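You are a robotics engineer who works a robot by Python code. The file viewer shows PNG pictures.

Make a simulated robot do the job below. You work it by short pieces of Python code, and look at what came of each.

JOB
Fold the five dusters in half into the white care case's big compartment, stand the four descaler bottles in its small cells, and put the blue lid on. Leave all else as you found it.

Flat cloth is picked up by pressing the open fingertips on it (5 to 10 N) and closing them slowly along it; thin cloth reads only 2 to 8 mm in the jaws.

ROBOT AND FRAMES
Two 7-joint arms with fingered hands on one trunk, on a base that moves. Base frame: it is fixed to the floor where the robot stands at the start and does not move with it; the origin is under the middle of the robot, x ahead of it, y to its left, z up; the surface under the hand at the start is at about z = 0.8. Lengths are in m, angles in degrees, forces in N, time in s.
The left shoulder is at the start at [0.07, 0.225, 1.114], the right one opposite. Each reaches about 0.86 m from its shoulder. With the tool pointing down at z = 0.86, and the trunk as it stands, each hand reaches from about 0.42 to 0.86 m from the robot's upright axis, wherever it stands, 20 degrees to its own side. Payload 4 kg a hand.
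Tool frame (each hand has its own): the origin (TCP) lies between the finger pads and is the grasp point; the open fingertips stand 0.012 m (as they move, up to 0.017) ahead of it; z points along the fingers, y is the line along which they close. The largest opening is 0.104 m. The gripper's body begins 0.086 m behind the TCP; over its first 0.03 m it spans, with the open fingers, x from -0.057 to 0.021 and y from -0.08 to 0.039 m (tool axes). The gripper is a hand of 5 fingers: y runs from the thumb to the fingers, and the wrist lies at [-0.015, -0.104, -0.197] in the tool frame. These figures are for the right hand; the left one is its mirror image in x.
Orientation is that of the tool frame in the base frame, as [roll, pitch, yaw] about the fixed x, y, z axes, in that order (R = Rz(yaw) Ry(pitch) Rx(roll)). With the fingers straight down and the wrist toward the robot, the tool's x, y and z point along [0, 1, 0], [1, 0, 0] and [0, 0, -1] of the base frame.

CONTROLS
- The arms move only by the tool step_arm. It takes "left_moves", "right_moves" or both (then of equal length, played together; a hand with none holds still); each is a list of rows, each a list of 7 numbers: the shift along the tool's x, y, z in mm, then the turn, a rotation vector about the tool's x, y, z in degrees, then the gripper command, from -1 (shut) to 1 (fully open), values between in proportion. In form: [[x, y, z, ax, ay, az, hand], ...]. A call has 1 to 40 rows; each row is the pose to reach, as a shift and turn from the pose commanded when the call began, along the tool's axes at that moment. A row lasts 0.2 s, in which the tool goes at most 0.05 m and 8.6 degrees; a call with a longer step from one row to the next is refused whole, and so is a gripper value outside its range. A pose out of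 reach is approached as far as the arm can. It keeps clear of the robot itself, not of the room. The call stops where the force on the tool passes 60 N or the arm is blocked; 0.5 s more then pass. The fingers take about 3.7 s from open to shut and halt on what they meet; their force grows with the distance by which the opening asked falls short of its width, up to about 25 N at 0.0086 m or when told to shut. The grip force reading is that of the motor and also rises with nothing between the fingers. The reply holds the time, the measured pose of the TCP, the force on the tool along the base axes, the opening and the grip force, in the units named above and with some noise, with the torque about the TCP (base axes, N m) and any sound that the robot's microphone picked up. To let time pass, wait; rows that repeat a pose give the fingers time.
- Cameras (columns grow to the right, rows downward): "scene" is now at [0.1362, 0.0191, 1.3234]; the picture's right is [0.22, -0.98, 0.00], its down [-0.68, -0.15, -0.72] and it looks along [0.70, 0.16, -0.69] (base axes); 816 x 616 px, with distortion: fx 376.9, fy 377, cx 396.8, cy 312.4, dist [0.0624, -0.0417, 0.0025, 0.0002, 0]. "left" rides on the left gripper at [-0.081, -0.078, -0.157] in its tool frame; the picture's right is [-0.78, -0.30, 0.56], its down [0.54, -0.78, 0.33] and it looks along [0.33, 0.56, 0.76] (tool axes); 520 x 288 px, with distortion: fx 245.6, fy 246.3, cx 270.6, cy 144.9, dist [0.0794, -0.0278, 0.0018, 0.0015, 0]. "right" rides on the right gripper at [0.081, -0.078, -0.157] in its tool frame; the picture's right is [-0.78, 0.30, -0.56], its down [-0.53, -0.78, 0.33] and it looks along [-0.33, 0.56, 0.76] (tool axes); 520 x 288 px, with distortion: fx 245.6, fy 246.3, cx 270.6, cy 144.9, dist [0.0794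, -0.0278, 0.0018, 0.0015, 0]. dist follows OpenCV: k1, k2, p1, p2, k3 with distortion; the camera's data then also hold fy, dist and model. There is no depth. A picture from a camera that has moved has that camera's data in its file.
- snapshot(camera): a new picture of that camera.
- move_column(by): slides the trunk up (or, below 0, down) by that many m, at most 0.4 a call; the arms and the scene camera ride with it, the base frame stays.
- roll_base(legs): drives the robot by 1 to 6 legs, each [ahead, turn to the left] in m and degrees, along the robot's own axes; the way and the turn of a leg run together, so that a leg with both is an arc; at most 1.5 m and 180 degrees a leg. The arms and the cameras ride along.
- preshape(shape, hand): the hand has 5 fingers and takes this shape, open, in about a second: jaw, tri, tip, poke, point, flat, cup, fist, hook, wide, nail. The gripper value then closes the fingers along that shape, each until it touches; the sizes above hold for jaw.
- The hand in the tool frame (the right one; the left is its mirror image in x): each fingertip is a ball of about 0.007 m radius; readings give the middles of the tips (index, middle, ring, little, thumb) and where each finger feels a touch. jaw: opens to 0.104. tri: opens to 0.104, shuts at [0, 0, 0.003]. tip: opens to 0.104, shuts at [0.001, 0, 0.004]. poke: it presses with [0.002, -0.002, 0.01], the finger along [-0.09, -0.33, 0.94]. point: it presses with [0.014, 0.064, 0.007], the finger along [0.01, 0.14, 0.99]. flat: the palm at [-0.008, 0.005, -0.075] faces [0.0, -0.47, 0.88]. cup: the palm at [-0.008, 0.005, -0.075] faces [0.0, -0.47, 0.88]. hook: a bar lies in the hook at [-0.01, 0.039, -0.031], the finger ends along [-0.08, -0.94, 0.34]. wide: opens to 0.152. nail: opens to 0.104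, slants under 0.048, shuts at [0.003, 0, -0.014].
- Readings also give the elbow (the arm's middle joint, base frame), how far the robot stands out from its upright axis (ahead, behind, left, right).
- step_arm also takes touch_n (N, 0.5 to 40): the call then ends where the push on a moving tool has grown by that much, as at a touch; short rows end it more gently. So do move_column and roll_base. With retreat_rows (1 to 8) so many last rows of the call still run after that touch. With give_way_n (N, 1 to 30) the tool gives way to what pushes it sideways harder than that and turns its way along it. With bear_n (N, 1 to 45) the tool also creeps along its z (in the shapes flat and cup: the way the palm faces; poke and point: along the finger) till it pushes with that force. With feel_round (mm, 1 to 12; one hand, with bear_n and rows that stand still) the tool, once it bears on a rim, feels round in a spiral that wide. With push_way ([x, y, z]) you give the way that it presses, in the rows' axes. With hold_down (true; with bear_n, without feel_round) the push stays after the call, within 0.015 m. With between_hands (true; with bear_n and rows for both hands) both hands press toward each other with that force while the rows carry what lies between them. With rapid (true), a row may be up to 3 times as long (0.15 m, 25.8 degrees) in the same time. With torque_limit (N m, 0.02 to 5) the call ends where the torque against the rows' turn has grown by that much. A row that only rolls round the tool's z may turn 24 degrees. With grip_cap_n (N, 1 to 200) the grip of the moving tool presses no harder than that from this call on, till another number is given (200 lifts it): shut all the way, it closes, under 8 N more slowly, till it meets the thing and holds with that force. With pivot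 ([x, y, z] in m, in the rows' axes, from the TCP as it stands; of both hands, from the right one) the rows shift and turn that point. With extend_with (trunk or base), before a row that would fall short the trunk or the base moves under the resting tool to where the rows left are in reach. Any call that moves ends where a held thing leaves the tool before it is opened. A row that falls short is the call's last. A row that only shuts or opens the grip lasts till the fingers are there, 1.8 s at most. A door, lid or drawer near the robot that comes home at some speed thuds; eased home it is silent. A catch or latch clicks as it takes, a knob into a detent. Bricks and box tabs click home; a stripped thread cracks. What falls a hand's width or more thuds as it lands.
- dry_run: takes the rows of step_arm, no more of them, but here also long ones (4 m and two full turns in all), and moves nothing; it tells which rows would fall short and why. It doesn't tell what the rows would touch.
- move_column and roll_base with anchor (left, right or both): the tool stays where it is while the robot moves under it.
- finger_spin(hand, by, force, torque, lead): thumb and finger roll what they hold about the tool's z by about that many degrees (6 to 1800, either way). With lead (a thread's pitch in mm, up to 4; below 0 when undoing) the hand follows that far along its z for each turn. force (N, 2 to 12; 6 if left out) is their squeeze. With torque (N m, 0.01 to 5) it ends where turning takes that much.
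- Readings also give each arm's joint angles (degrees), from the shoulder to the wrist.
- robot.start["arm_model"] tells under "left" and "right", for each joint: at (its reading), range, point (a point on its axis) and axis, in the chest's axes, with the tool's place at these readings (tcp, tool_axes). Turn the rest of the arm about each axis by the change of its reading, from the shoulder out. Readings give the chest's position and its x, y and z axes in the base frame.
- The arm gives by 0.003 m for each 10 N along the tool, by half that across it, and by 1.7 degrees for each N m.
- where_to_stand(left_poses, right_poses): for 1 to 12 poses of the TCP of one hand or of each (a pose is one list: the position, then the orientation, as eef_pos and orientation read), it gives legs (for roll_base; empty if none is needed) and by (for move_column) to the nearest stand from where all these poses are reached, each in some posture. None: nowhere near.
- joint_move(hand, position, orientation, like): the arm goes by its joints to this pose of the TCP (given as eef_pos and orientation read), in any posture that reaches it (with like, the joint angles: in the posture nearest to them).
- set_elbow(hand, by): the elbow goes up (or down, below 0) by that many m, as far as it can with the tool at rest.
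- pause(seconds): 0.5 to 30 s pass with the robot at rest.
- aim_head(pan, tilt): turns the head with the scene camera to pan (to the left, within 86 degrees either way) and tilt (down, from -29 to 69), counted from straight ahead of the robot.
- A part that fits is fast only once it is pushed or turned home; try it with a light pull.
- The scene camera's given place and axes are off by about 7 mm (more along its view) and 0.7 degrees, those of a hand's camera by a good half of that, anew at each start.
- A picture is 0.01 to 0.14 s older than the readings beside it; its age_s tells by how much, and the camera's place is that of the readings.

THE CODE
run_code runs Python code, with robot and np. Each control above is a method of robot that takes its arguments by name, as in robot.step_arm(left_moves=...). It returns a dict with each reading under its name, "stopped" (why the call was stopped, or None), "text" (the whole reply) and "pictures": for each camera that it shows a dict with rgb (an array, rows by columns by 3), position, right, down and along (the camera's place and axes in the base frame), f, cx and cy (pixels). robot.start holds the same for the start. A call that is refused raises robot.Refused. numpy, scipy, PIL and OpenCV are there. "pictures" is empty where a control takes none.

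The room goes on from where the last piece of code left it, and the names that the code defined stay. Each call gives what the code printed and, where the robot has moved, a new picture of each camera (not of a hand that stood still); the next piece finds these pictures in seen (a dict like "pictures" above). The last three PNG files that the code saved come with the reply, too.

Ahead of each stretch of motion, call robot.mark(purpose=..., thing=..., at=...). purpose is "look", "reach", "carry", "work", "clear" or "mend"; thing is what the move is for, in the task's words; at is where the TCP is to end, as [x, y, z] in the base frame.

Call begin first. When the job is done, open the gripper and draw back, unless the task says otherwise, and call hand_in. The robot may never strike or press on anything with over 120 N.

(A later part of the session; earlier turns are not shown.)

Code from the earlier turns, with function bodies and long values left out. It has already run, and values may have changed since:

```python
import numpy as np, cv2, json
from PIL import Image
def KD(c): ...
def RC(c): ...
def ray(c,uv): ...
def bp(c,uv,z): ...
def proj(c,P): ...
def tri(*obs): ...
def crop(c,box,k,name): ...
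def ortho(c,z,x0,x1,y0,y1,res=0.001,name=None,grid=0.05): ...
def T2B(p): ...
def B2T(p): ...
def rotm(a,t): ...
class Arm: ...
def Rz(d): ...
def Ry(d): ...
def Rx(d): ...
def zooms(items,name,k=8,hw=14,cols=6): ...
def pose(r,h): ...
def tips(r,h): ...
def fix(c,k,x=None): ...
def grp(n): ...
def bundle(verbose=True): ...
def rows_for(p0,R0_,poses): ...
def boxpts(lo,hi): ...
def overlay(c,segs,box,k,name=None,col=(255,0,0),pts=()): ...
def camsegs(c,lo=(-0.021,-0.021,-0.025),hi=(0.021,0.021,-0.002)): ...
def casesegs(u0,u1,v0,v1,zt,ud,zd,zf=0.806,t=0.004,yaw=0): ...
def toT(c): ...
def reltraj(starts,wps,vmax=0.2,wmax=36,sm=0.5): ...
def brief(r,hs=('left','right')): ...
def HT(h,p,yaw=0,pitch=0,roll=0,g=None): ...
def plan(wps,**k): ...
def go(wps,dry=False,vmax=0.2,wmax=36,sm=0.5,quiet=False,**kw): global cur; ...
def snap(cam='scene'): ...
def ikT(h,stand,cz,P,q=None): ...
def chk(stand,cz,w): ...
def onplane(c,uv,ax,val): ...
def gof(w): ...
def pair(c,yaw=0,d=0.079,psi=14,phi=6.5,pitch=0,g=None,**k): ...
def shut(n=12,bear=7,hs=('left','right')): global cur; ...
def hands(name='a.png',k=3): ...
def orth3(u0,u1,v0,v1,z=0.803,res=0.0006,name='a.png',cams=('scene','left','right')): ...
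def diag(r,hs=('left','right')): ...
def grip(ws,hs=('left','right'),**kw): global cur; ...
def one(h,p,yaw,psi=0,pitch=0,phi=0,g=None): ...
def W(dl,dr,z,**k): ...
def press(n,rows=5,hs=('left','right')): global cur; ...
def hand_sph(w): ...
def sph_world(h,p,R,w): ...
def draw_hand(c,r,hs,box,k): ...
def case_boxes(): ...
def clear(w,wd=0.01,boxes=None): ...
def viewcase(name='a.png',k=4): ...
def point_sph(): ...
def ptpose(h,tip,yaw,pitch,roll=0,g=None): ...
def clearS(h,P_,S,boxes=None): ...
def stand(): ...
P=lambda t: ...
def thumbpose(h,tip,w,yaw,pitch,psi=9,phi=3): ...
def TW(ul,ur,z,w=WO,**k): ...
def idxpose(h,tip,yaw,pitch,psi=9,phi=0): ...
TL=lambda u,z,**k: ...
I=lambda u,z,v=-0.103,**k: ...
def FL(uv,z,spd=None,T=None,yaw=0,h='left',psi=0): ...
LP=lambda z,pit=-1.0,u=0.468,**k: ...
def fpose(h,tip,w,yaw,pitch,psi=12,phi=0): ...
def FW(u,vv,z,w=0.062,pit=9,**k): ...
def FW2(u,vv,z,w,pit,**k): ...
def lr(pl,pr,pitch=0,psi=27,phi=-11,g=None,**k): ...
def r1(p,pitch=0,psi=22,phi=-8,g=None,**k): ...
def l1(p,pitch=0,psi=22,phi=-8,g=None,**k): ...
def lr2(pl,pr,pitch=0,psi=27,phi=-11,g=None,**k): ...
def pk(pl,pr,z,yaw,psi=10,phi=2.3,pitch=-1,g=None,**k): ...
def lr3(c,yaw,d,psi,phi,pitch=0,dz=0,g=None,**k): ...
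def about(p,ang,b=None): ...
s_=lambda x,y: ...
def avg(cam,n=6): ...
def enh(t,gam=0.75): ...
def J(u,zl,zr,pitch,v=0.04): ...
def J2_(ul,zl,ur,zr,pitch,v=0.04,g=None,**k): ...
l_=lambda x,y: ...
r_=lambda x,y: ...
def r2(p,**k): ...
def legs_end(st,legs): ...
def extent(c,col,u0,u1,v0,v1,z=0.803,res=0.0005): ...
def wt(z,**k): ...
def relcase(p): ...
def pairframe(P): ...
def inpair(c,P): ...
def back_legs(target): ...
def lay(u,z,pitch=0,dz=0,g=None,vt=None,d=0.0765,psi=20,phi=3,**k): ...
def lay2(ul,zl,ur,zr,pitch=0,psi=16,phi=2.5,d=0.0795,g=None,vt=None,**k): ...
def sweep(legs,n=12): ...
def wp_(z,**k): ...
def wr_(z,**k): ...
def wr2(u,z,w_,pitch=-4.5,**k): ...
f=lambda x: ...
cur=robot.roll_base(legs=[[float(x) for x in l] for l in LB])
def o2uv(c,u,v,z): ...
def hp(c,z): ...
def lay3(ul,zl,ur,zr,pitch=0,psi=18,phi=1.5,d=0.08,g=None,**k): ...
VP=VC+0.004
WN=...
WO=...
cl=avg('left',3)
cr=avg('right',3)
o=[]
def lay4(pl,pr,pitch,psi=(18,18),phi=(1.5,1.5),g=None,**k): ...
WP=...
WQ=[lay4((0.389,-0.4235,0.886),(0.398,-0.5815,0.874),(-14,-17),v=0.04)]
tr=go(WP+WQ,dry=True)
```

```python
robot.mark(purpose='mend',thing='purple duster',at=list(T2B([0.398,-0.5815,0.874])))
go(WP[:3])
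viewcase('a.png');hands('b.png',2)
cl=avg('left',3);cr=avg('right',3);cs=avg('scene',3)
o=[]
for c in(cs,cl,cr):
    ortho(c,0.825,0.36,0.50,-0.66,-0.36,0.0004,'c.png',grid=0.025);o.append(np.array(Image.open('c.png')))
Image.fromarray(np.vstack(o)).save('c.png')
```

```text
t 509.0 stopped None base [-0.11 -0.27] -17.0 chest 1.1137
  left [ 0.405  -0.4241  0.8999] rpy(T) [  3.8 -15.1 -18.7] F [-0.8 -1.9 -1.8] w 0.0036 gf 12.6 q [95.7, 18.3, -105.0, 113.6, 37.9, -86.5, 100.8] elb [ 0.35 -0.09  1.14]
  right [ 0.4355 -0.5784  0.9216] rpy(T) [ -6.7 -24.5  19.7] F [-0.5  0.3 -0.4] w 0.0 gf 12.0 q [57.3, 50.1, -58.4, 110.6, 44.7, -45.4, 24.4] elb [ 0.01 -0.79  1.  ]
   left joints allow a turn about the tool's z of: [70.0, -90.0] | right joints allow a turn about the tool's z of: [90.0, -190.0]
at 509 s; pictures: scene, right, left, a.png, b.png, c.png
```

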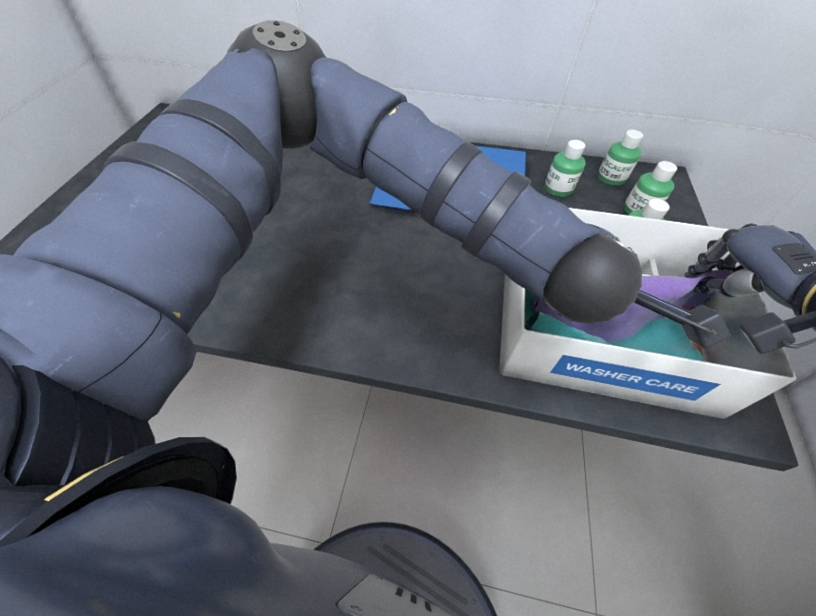

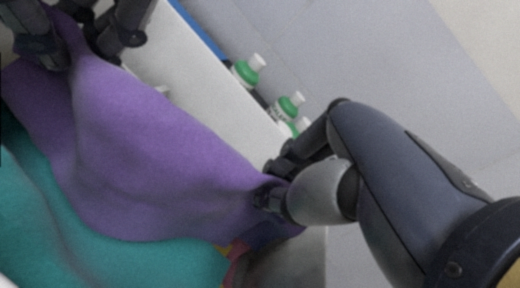

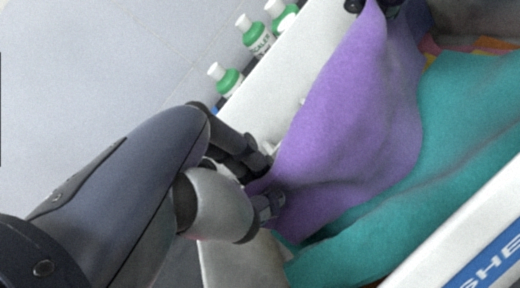

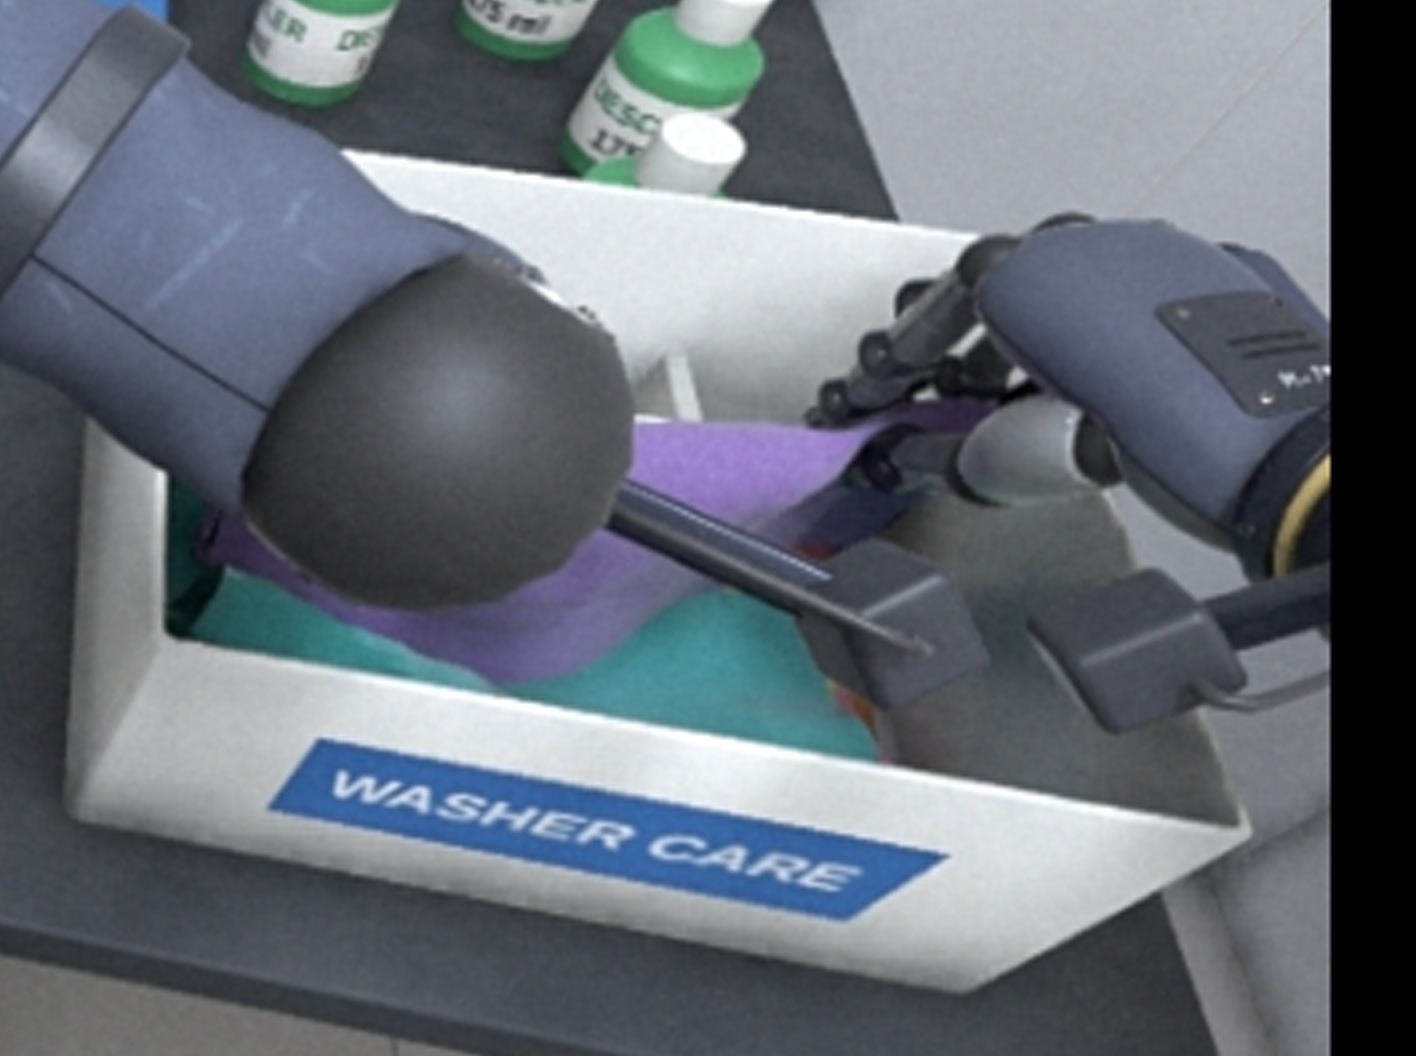

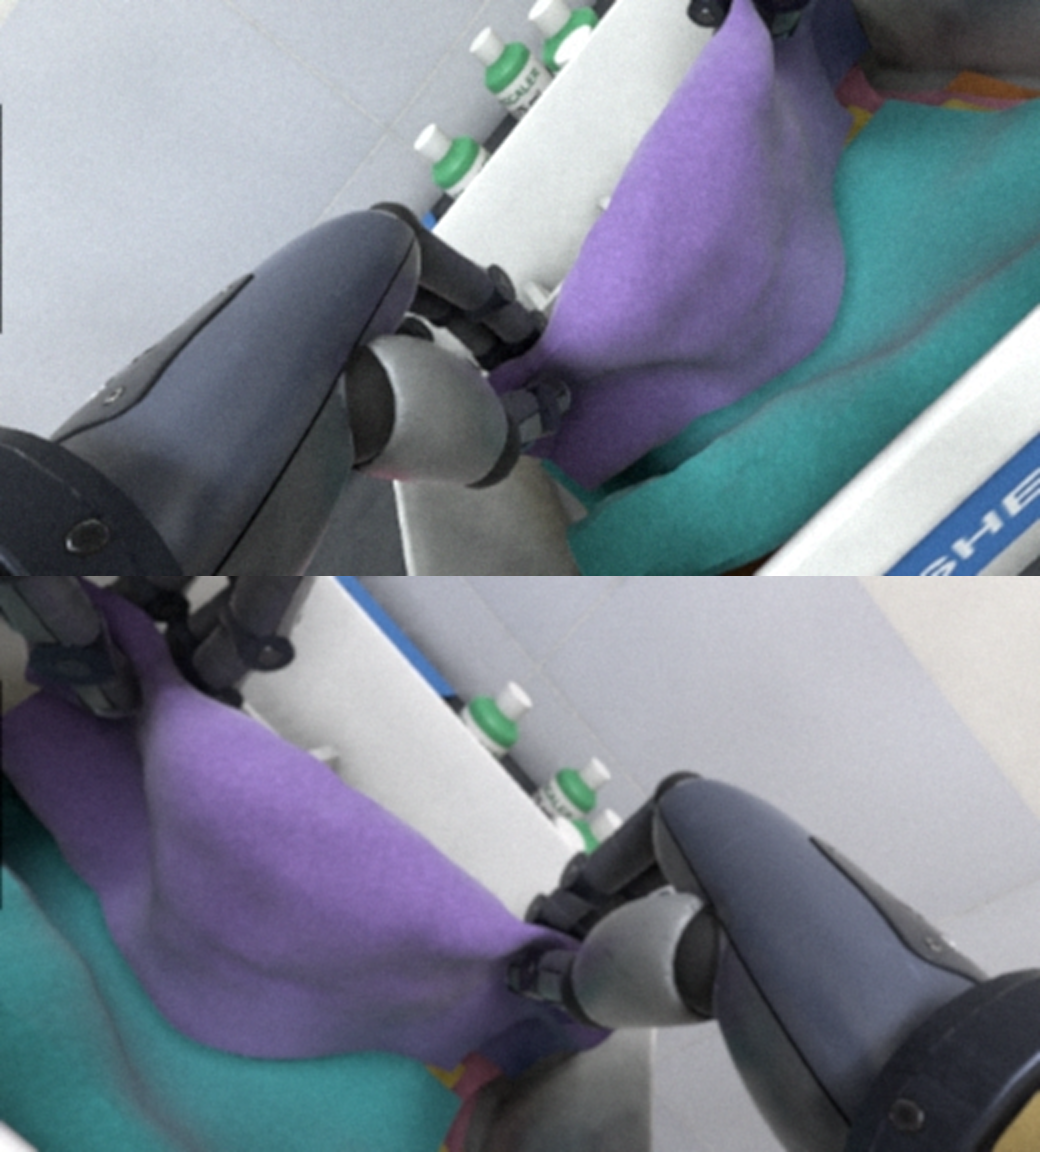

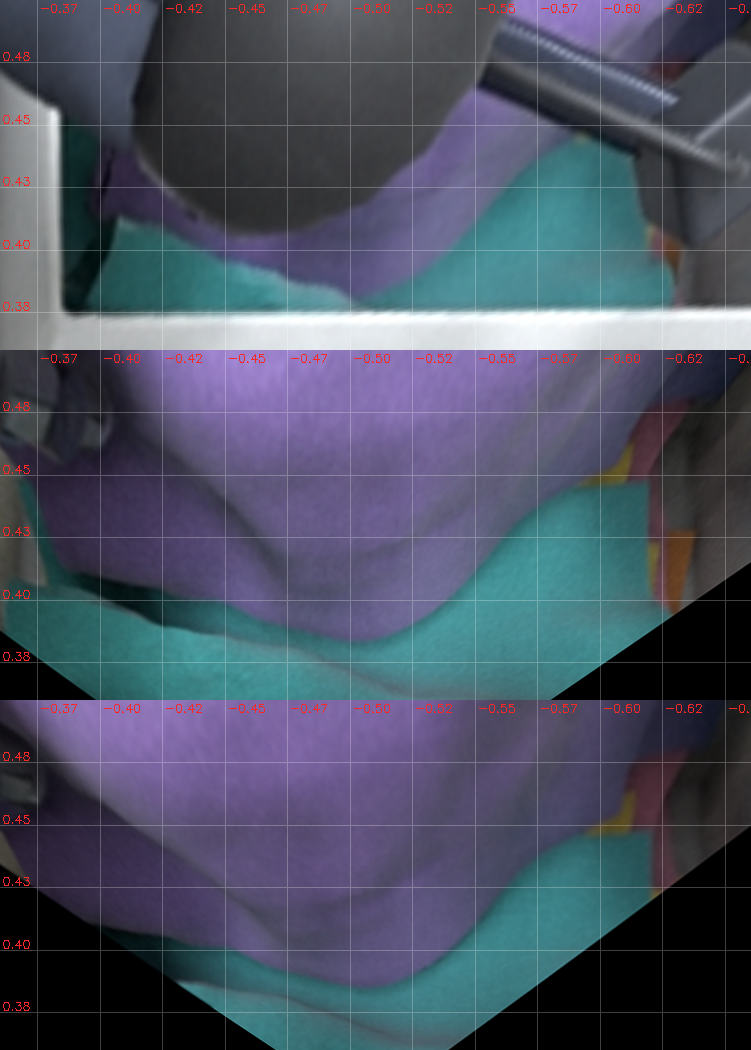

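```python
W1=[lay4((0.41,-0.42,0.93),(0.43,-0.577,0.94),(-14,-20),v=0.06),lay4((0.425,-0.4145,0.95),(0.435,-0.573,0.95),(-12,-12),psi=(19,19),phi=(0,1.5),v=0.06)]
for w in W1: print(clear(w,0.008),round(float(np.linalg.norm(w['left'][0]-w['right'][0])),4))
go(W1,quiet=True);diag(cur)
hands('c.png',2)
def r4(p,pitch,psi,phi,**k): return dict(right=one('right',p,0,psi=psi,phi=phi,pitch=pitch),**k)
go([r4((0.435,-0.573,0.95),-12,19,1.5,T=0.6),r4((0.435,-0.588,0.95),-12,19,-1,T=1.2)],grip_cap_n=2.5,quiet=True);print(cur['stopped']);diag(cur)
viewcase('a.png');hands('b.png',2)
```

```text
{'near': 59, 'far': 93, 'R': 44, 'L': 25, 'div': 74, 'floor': 111, 'hands': 16} 0.1586
{'near': 83, 'far': 89, 'R': 52, 'L': 40, 'div': 79, 'floor': 132, 'hands': 17} 0.1588
   left z 0.9501 w 0.0036 gf 12.4 Ftool [-2.7 -1.9  1.6] Mtool [-0.42 -0.02 -0.08] tip z [0.9471 0.9499 0.9513 0.9658 0.9486] y [ 0.0089  0.0081  0.0037  0.0064 -0.0032] None
   right z 0.9498 w 0.0 gf 12.3 Ftool [ 1.1 -0.8  1.7] Mtool [-0.39  0.09 -0.01] tip z [0.9456 0.9456 0.9502 0.9639 0.945 ] y [ 0.0045  0.0035  0.0002  0.0025 -0.0066] None
None
   left z 0.9504 w 0.0036 gf 11.5 Ftool [-7.6 -0.6  1.3] Mtool [-0.47 -0.   -0.09] tip z [0.947  0.9502 0.9515 0.966  0.9482] y [ 0.0095  0.0081  0.0037  0.0064 -0.0043] None
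   right z 0.9501 w 0.0 gf 2.4 Ftool [6.7 1.4 0.2] Mtool [-0.06  0.09  0.  ] tip z [0.9453 0.9482 0.9515 0.9657 0.9436] y [ 0.0048  0.0029  0.0002  0.0025 -0.008 ] None
at 514 s; pictures: scene, right, left, c.png, a.png, b.png
```

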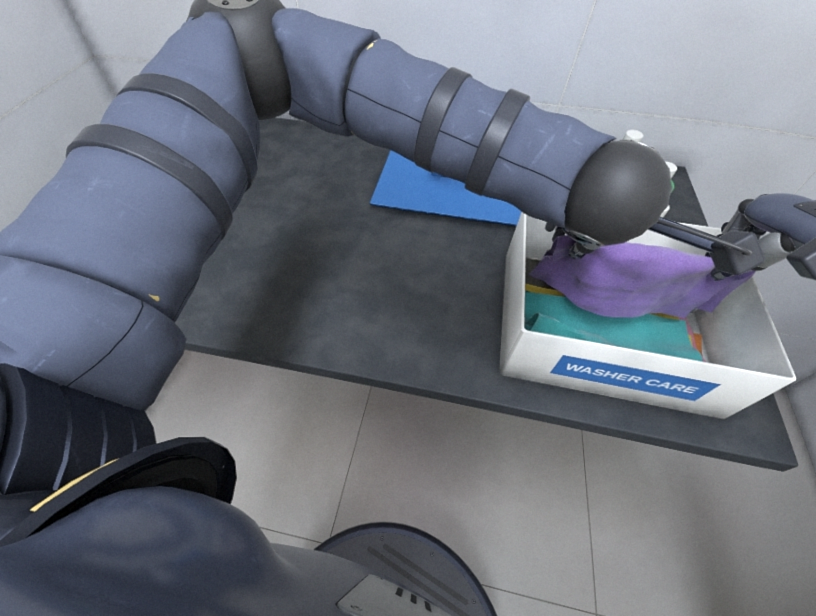

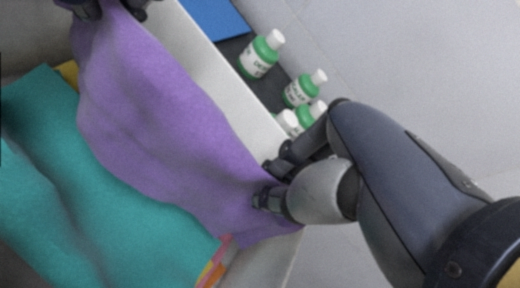

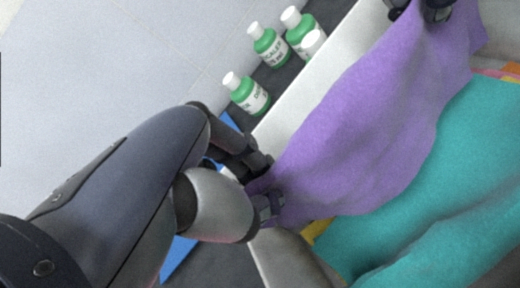

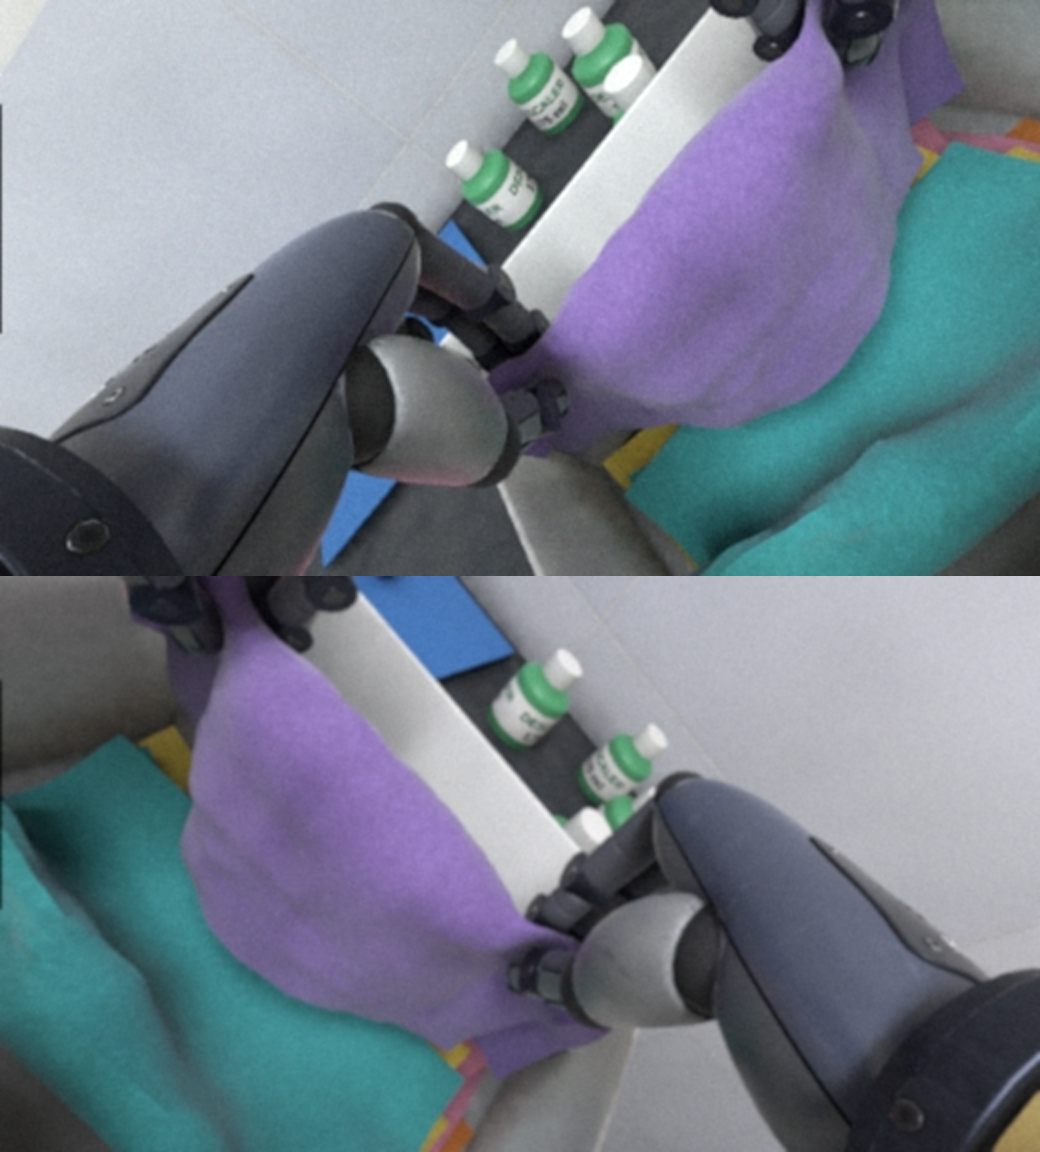

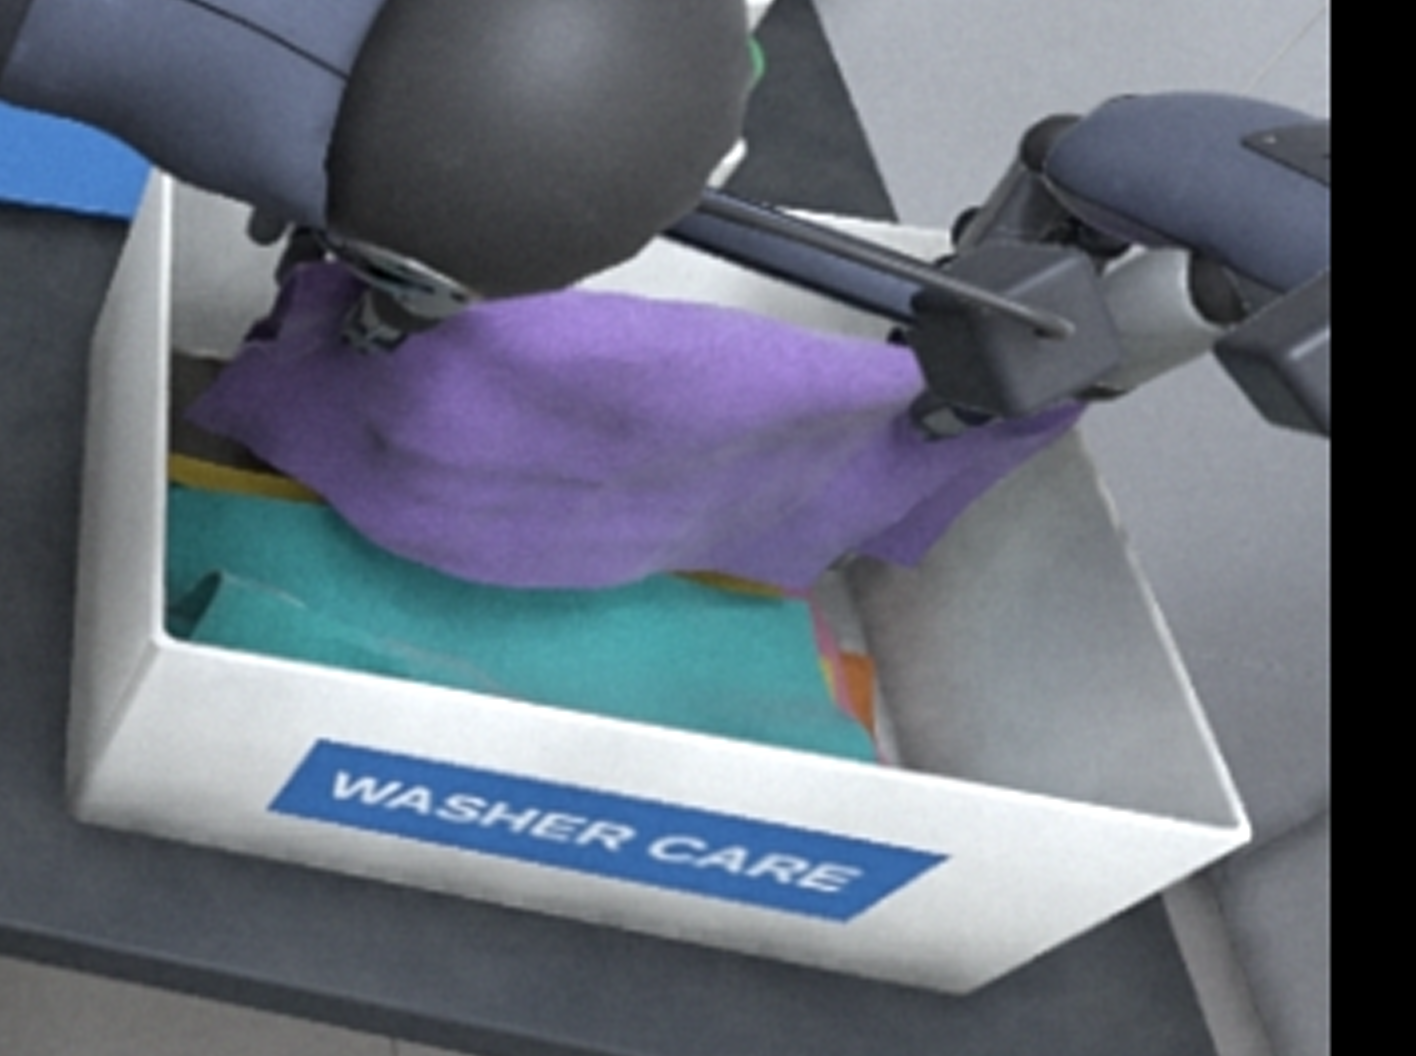

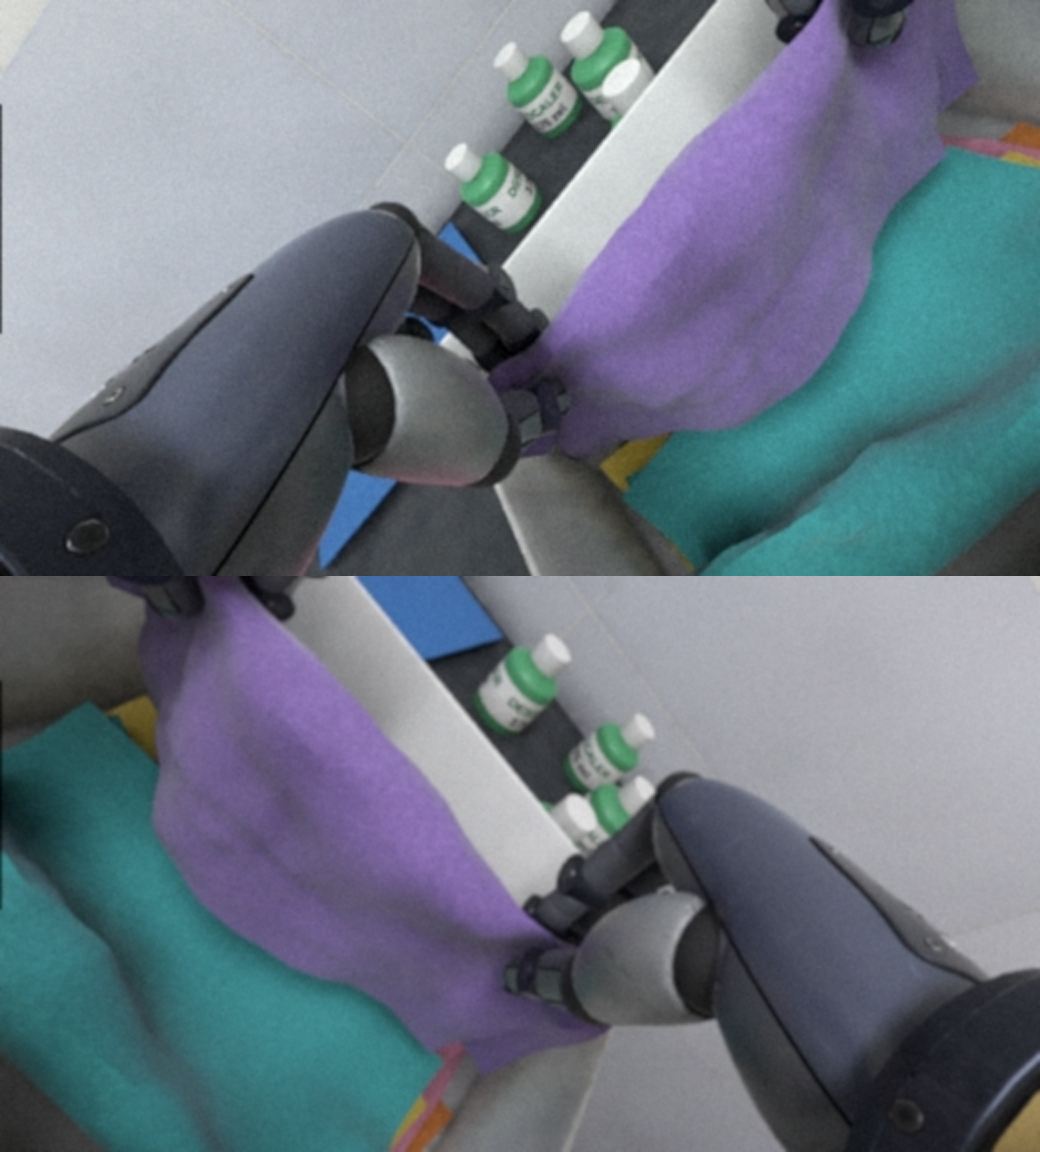

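```python
W2=[lay4((0.426,-0.416,0.935),(0.438,-0.589,0.94),(-26,-26),psi=(21,21),phi=(-4,-4),T=1.2)]
W3=[lay4((0.424,-0.416,0.895),(0.436,-0.589,0.90),(-26,-26),psi=(21,21),phi=(-4,-4),v=0.04),lay4((0.40,-0.416,0.88),(0.405,-0.589,0.872),(-20,-20),psi=(21,21),phi=(-4,-4),v=0.04)]
for w in W2+W3: print(clear(w,0.008),clear(w,0.028)['near'],round(float(np.linalg.norm(w['left'][0]-w['right'][0])),4))
print(np.linalg.norm(pose(cur,'left')[0]-pose(cur,'right')[0]))
tr=go(W2+W3,dry=True)
print([min(clear({h:tr[h][i][:2] for h in tr},0.008).values()) for i in range(len(tr['left']))])
```

```text
{'near': 64, 'far': 92, 'R': 43, 'L': 36, 'div': 71, 'floor': 114, 'hands': 15} 60 0.1735
{'near': 43, 'far': 80, 'R': 18, 'L': 11, 'div': 40, 'floor': 74, 'hands': 15} 42 0.1735
{'near': 23, 'far': 103, 'R': 18, 'L': 11, 'div': 47, 'floor': 52, 'hands': 14} 21 0.1733
0.16941207158877436
19 rows; every row is in reach
left fingertips at the last pose, as now bent (base frame): [[0.528, -0.258, 0.878], [0.526, -0.242, 0.882], [0.52, -0.225, 0.885], [0.518, -0.213, 0.901], [0.514, -0.253, 0.877]]
right fingertips at the last pose, as now bent (base frame): [[0.585, -0.409, 0.868], [0.594, -0.424, 0.871], [0.601, -0.44, 0.877], [0.607, -0.451, 0.892], [0.579, -0.422, 0.865]]
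[22, 21, 19, 18, 16, 16, 15, 15, 15, 15, 13, 11, 11, 11, 11, 11, 11, 11, 11]
at 514 s; pictures: scene
```

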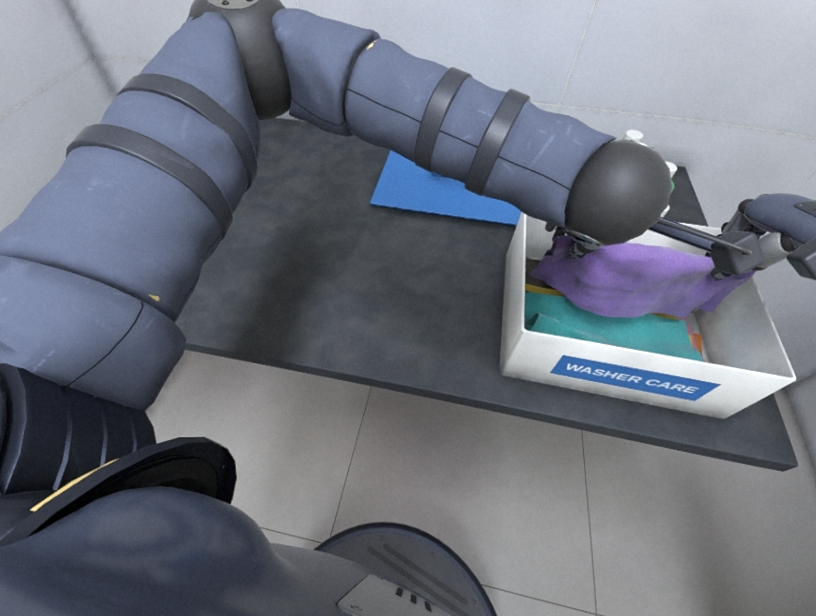

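```python
W2=[lay4((0.426,-0.4175,0.935),(0.438,-0.587,0.94),(-26,-26),psi=(22,22),phi=(-4,-4),T=1.2)]
go(W2,grip_cap_n=12);diag(cur)
viewcase('a.png');hands('b.png',2)
cl=avg('left',3);cr=avg('right',3);cs=avg('scene',3)
rows=[]
for z in (0.83,0.845):
    o=[]
    for c in(cs,cl,cr):
        ortho(c,z,0.38,0.51,-0.66,-0.36,0.0005,'c.png',grid=0.025);o.append(enh(np.array(Image.open('c.png'))))
    rows.append(np.vstack(o))
Image.fromarray(np.hstack(rows)).save('c.png')
```

```text
t 516.1 stopped None base [-0.11 -0.27] -17.0 chest 1.1137
  left [ 0.4262 -0.4181  0.9351] rpy(T) [ 14.3 -24.2 -24.4] F [-0.4 -7.3  0.1] w 0.0036 gf 11.8 q [100.2, 16.1, -108.2, 114.4, 32.4, -91.7, 96.6] elb [ 0.35 -0.1   1.16]
  right [ 0.4386 -0.5869  0.9406] rpy(T) [-14.6 -24.3  24.4] F [-1.3  6.4 -0.3] w 0.0 gf 11.5 q [60.7, 50.7, -60.0, 111.7, 42.9, -47.0, 21.0] elb [ 0.01 -0.8   1.01]
   left joints allow a turn about the tool's z of: [240.0, -80.0] | right joints allow a turn about the tool's z of: [120.0, -190.0]
   left z 0.9351 w 0.0036 gf 11.8 Ftool [-6.9  2.4 -0.7] Mtool [-0.08 -0.25 -0.04] tip z [0.9332 0.9386 0.9418 0.9579 0.9319] y [ 0.0095  0.0081  0.0037  0.0064 -0.0043] None
   right z 0.9406 w 0.0 gf 11.5 Ftool [ 6.4  1.2 -0.8] Mtool [-0.19  0.5  -0.13] tip z [0.9362 0.9398 0.9464 0.9621 0.9342] y [ 0.0042  0.0016  0.0002  0.0025 -0.0076] None
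at 516 s; pictures: scene, right, left, a.png, b.png, c.png
```

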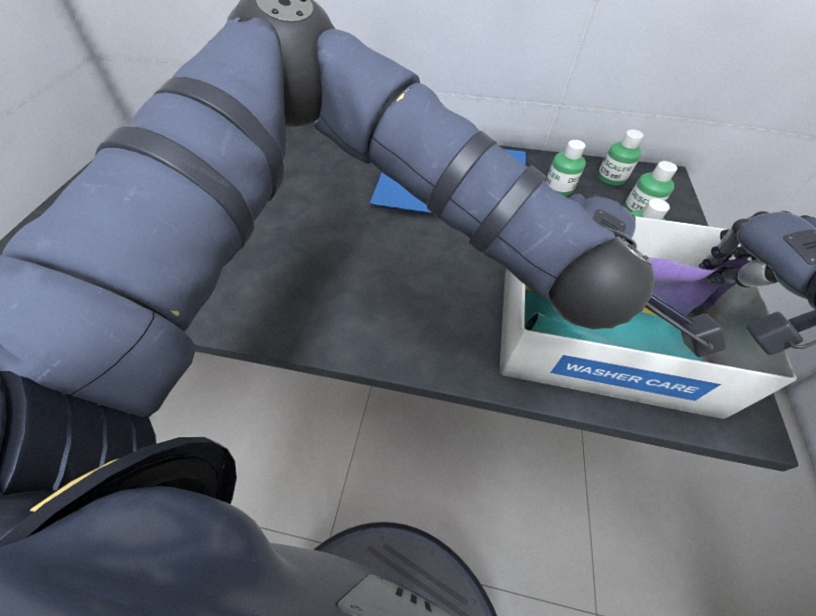

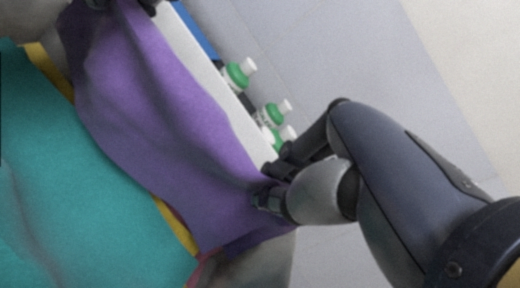

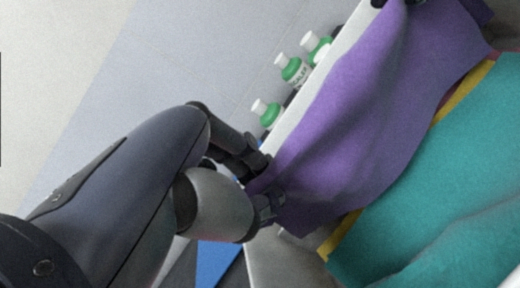

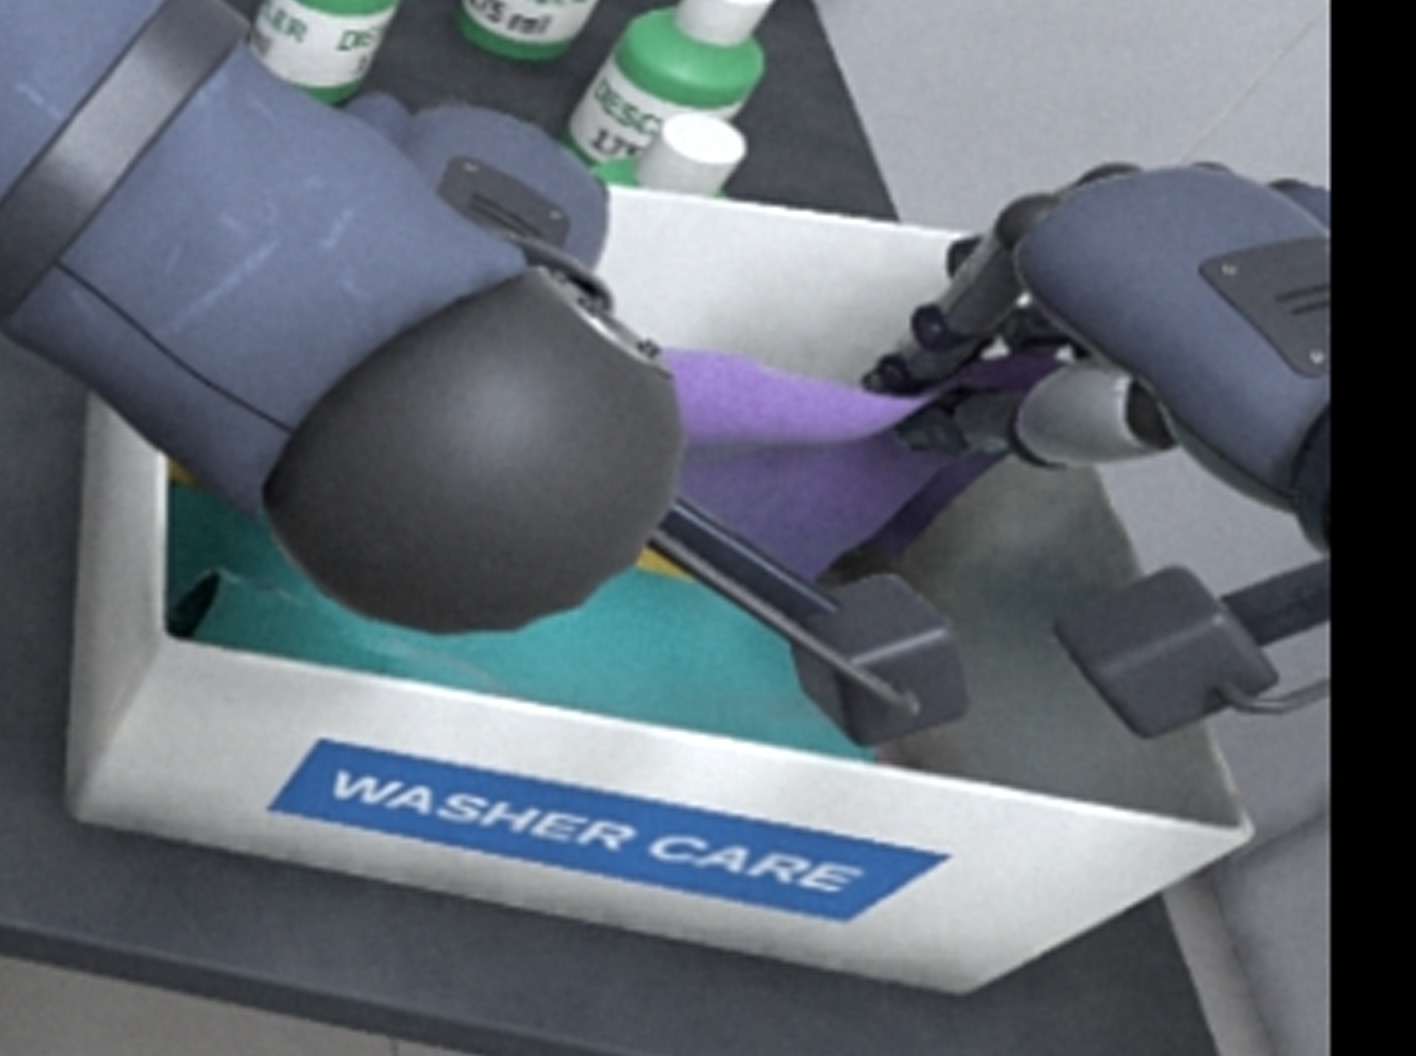

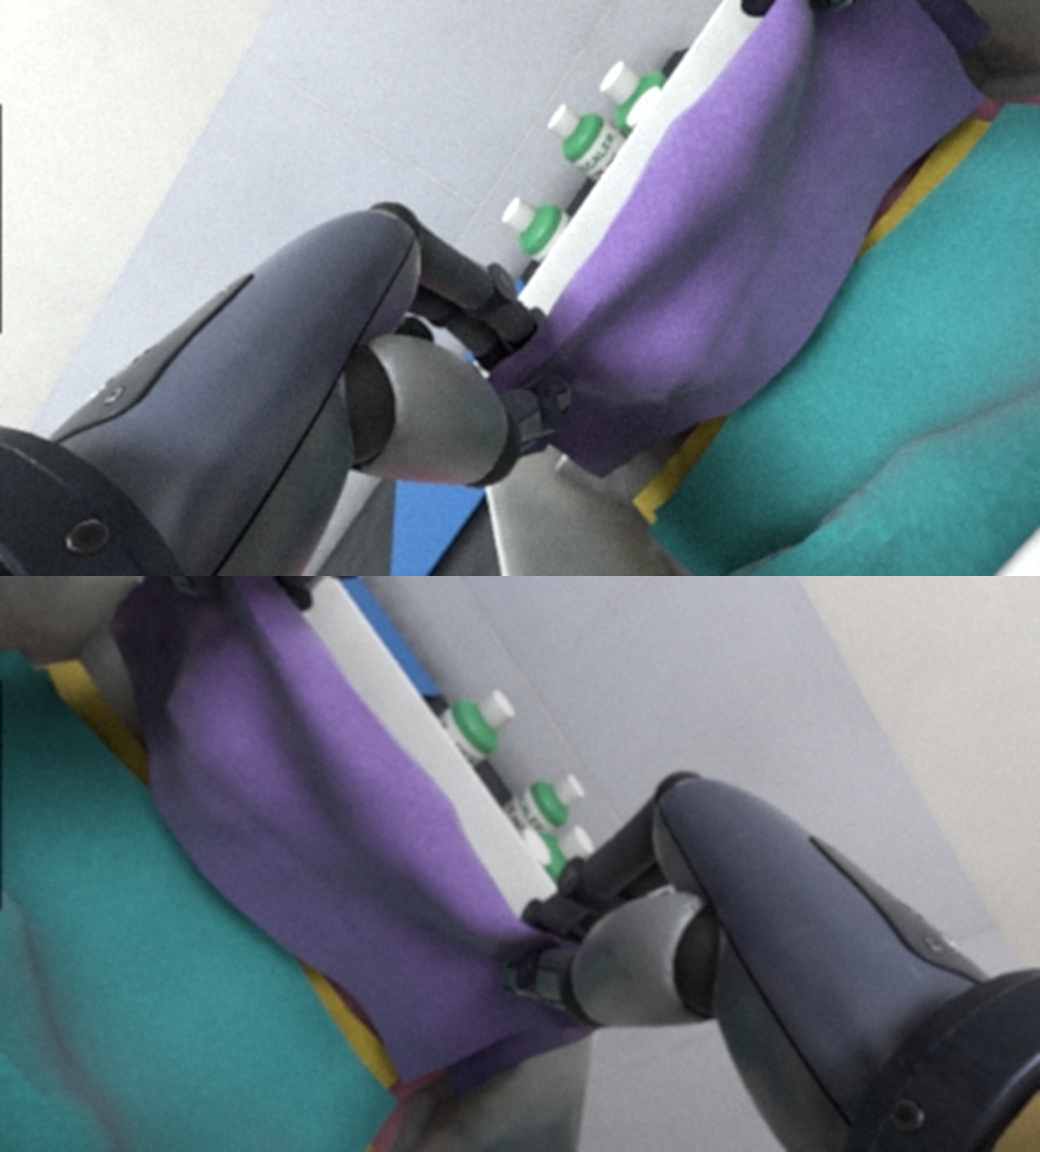

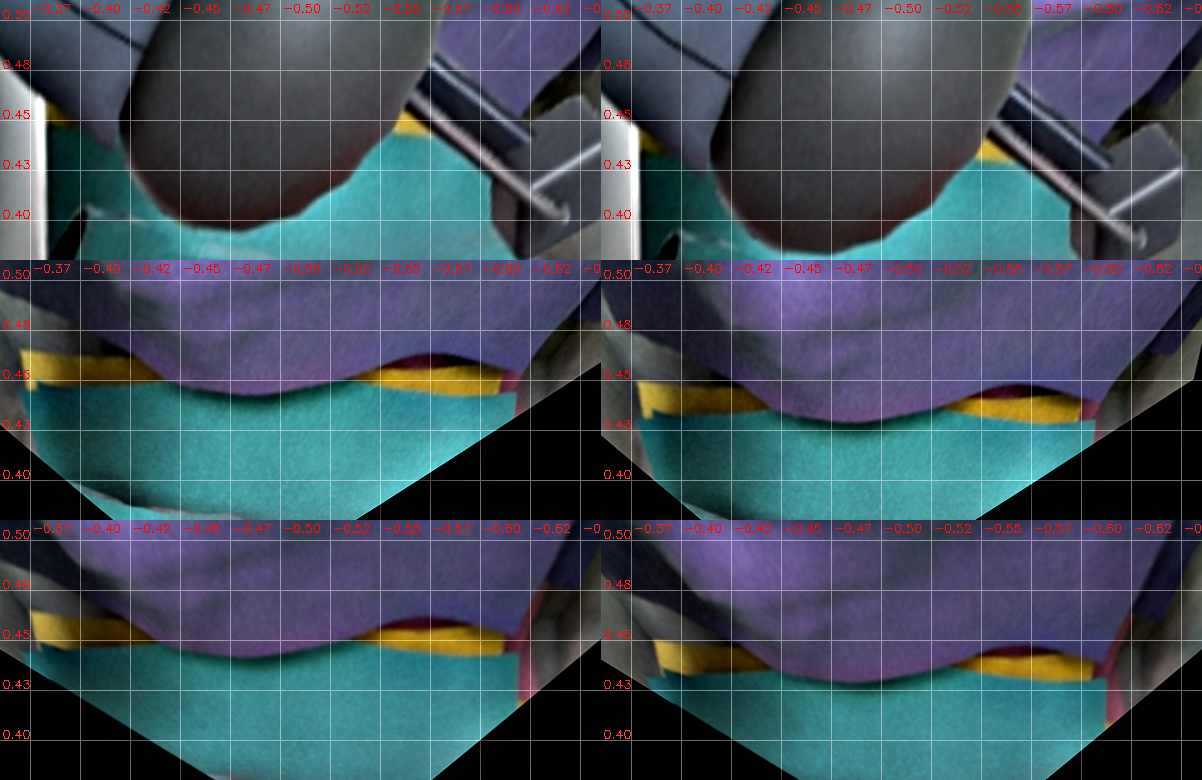

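```python
kk=dict(psi=(22,22),phi=(-4,-4))
W3=[lay4((0.431,-0.418,0.918),(0.444,-0.5868,0.923),(-27,-27),v=0.03,**kk),lay4((0.421,-0.418,0.901),(0.432,-0.5868,0.903),(-27,-27),v=0.03,**kk),lay4((0.411,-0.418,0.89),(0.419,-0.5868,0.888),(-25,-25),v=0.03,**kk)]
for w in W3: print(clear(w,0.008))
robot.mark(purpose='work',thing='purple duster',at=list(T2B([0.395,-0.502,0.875])))
go(W3);diag(cur)
viewcase('a.png');hands('b.png',2)
cl=avg('left',3);cr=avg('right',3)
o=[]
for c in(cl,cr):
    ortho(c,0.825,0.36,0.51,-0.66,-0.36,0.0004,'c.png',grid=0.025);o.append(enh(np.array(Image.open('c.png'))))
Image.fromarray(np.vstack(o)).save('c.png')
```

```text
{'near': 60, 'far': 79, 'R': 32, 'L': 23, 'div': 54, 'floor': 97, 'hands': 15}
{'near': 43, 'far': 85, 'R': 21, 'L': 14, 'div': 45, 'floor': 80, 'hands': 14}
{'near': 32, 'far': 95, 'R': 20, 'L': 13, 'div': 46, 'floor': 68, 'hands': 13}
t 519.1 stopped None base [-0.11 -0.27] -17.0 chest 1.1143
  left [ 0.411  -0.4179  0.8905] rpy(T) [ 14.1 -23.  -24.2] F [-2.7 -6.7 -0.8] w 0.0036 gf 11.7 q [95.5, 14.1, -111.4, 114.3, 28.6, -92.9, 100.4] elb [ 0.35 -0.11  1.14]
  right [ 0.4185 -0.5865  0.8879] rpy(T) [-13.9 -23.1  24. ] F [-2.3  5.9  0.1] w 0.0 gf 12.0 q [53.2, 52.5, -60.4, 113.5, 36.2, -43.6, 24.1] elb [-0.01 -0.8   0.99]
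   left joints allow a turn about the tool's z of: [80.0, -80.0] | right joints allow a turn about the tool's z of: [120.0, -200.0]
   left z 0.8905 w 0.0036 gf 11.7 Ftool [-7.2 -0.1 -1. ] Mtool [-0.26  0.07 -0.07] tip z [0.8884 0.8939 0.8971 0.9133 0.8874] y [ 0.0095  0.0081  0.0037  0.0064 -0.0043] None
   right z 0.8879 w 0.0 gf 12.0 Ftool [ 6.1  0.3 -1.5] Mtool [-0.46  0.37 -0.25] tip z [0.8834 0.8869 0.8934 0.9091 0.8816] y [ 0.0042  0.0016  0.0002  0.0025 -0.0076] None
at 519 s; pictures: scene, right, left, a.png, b.png, c.png
```

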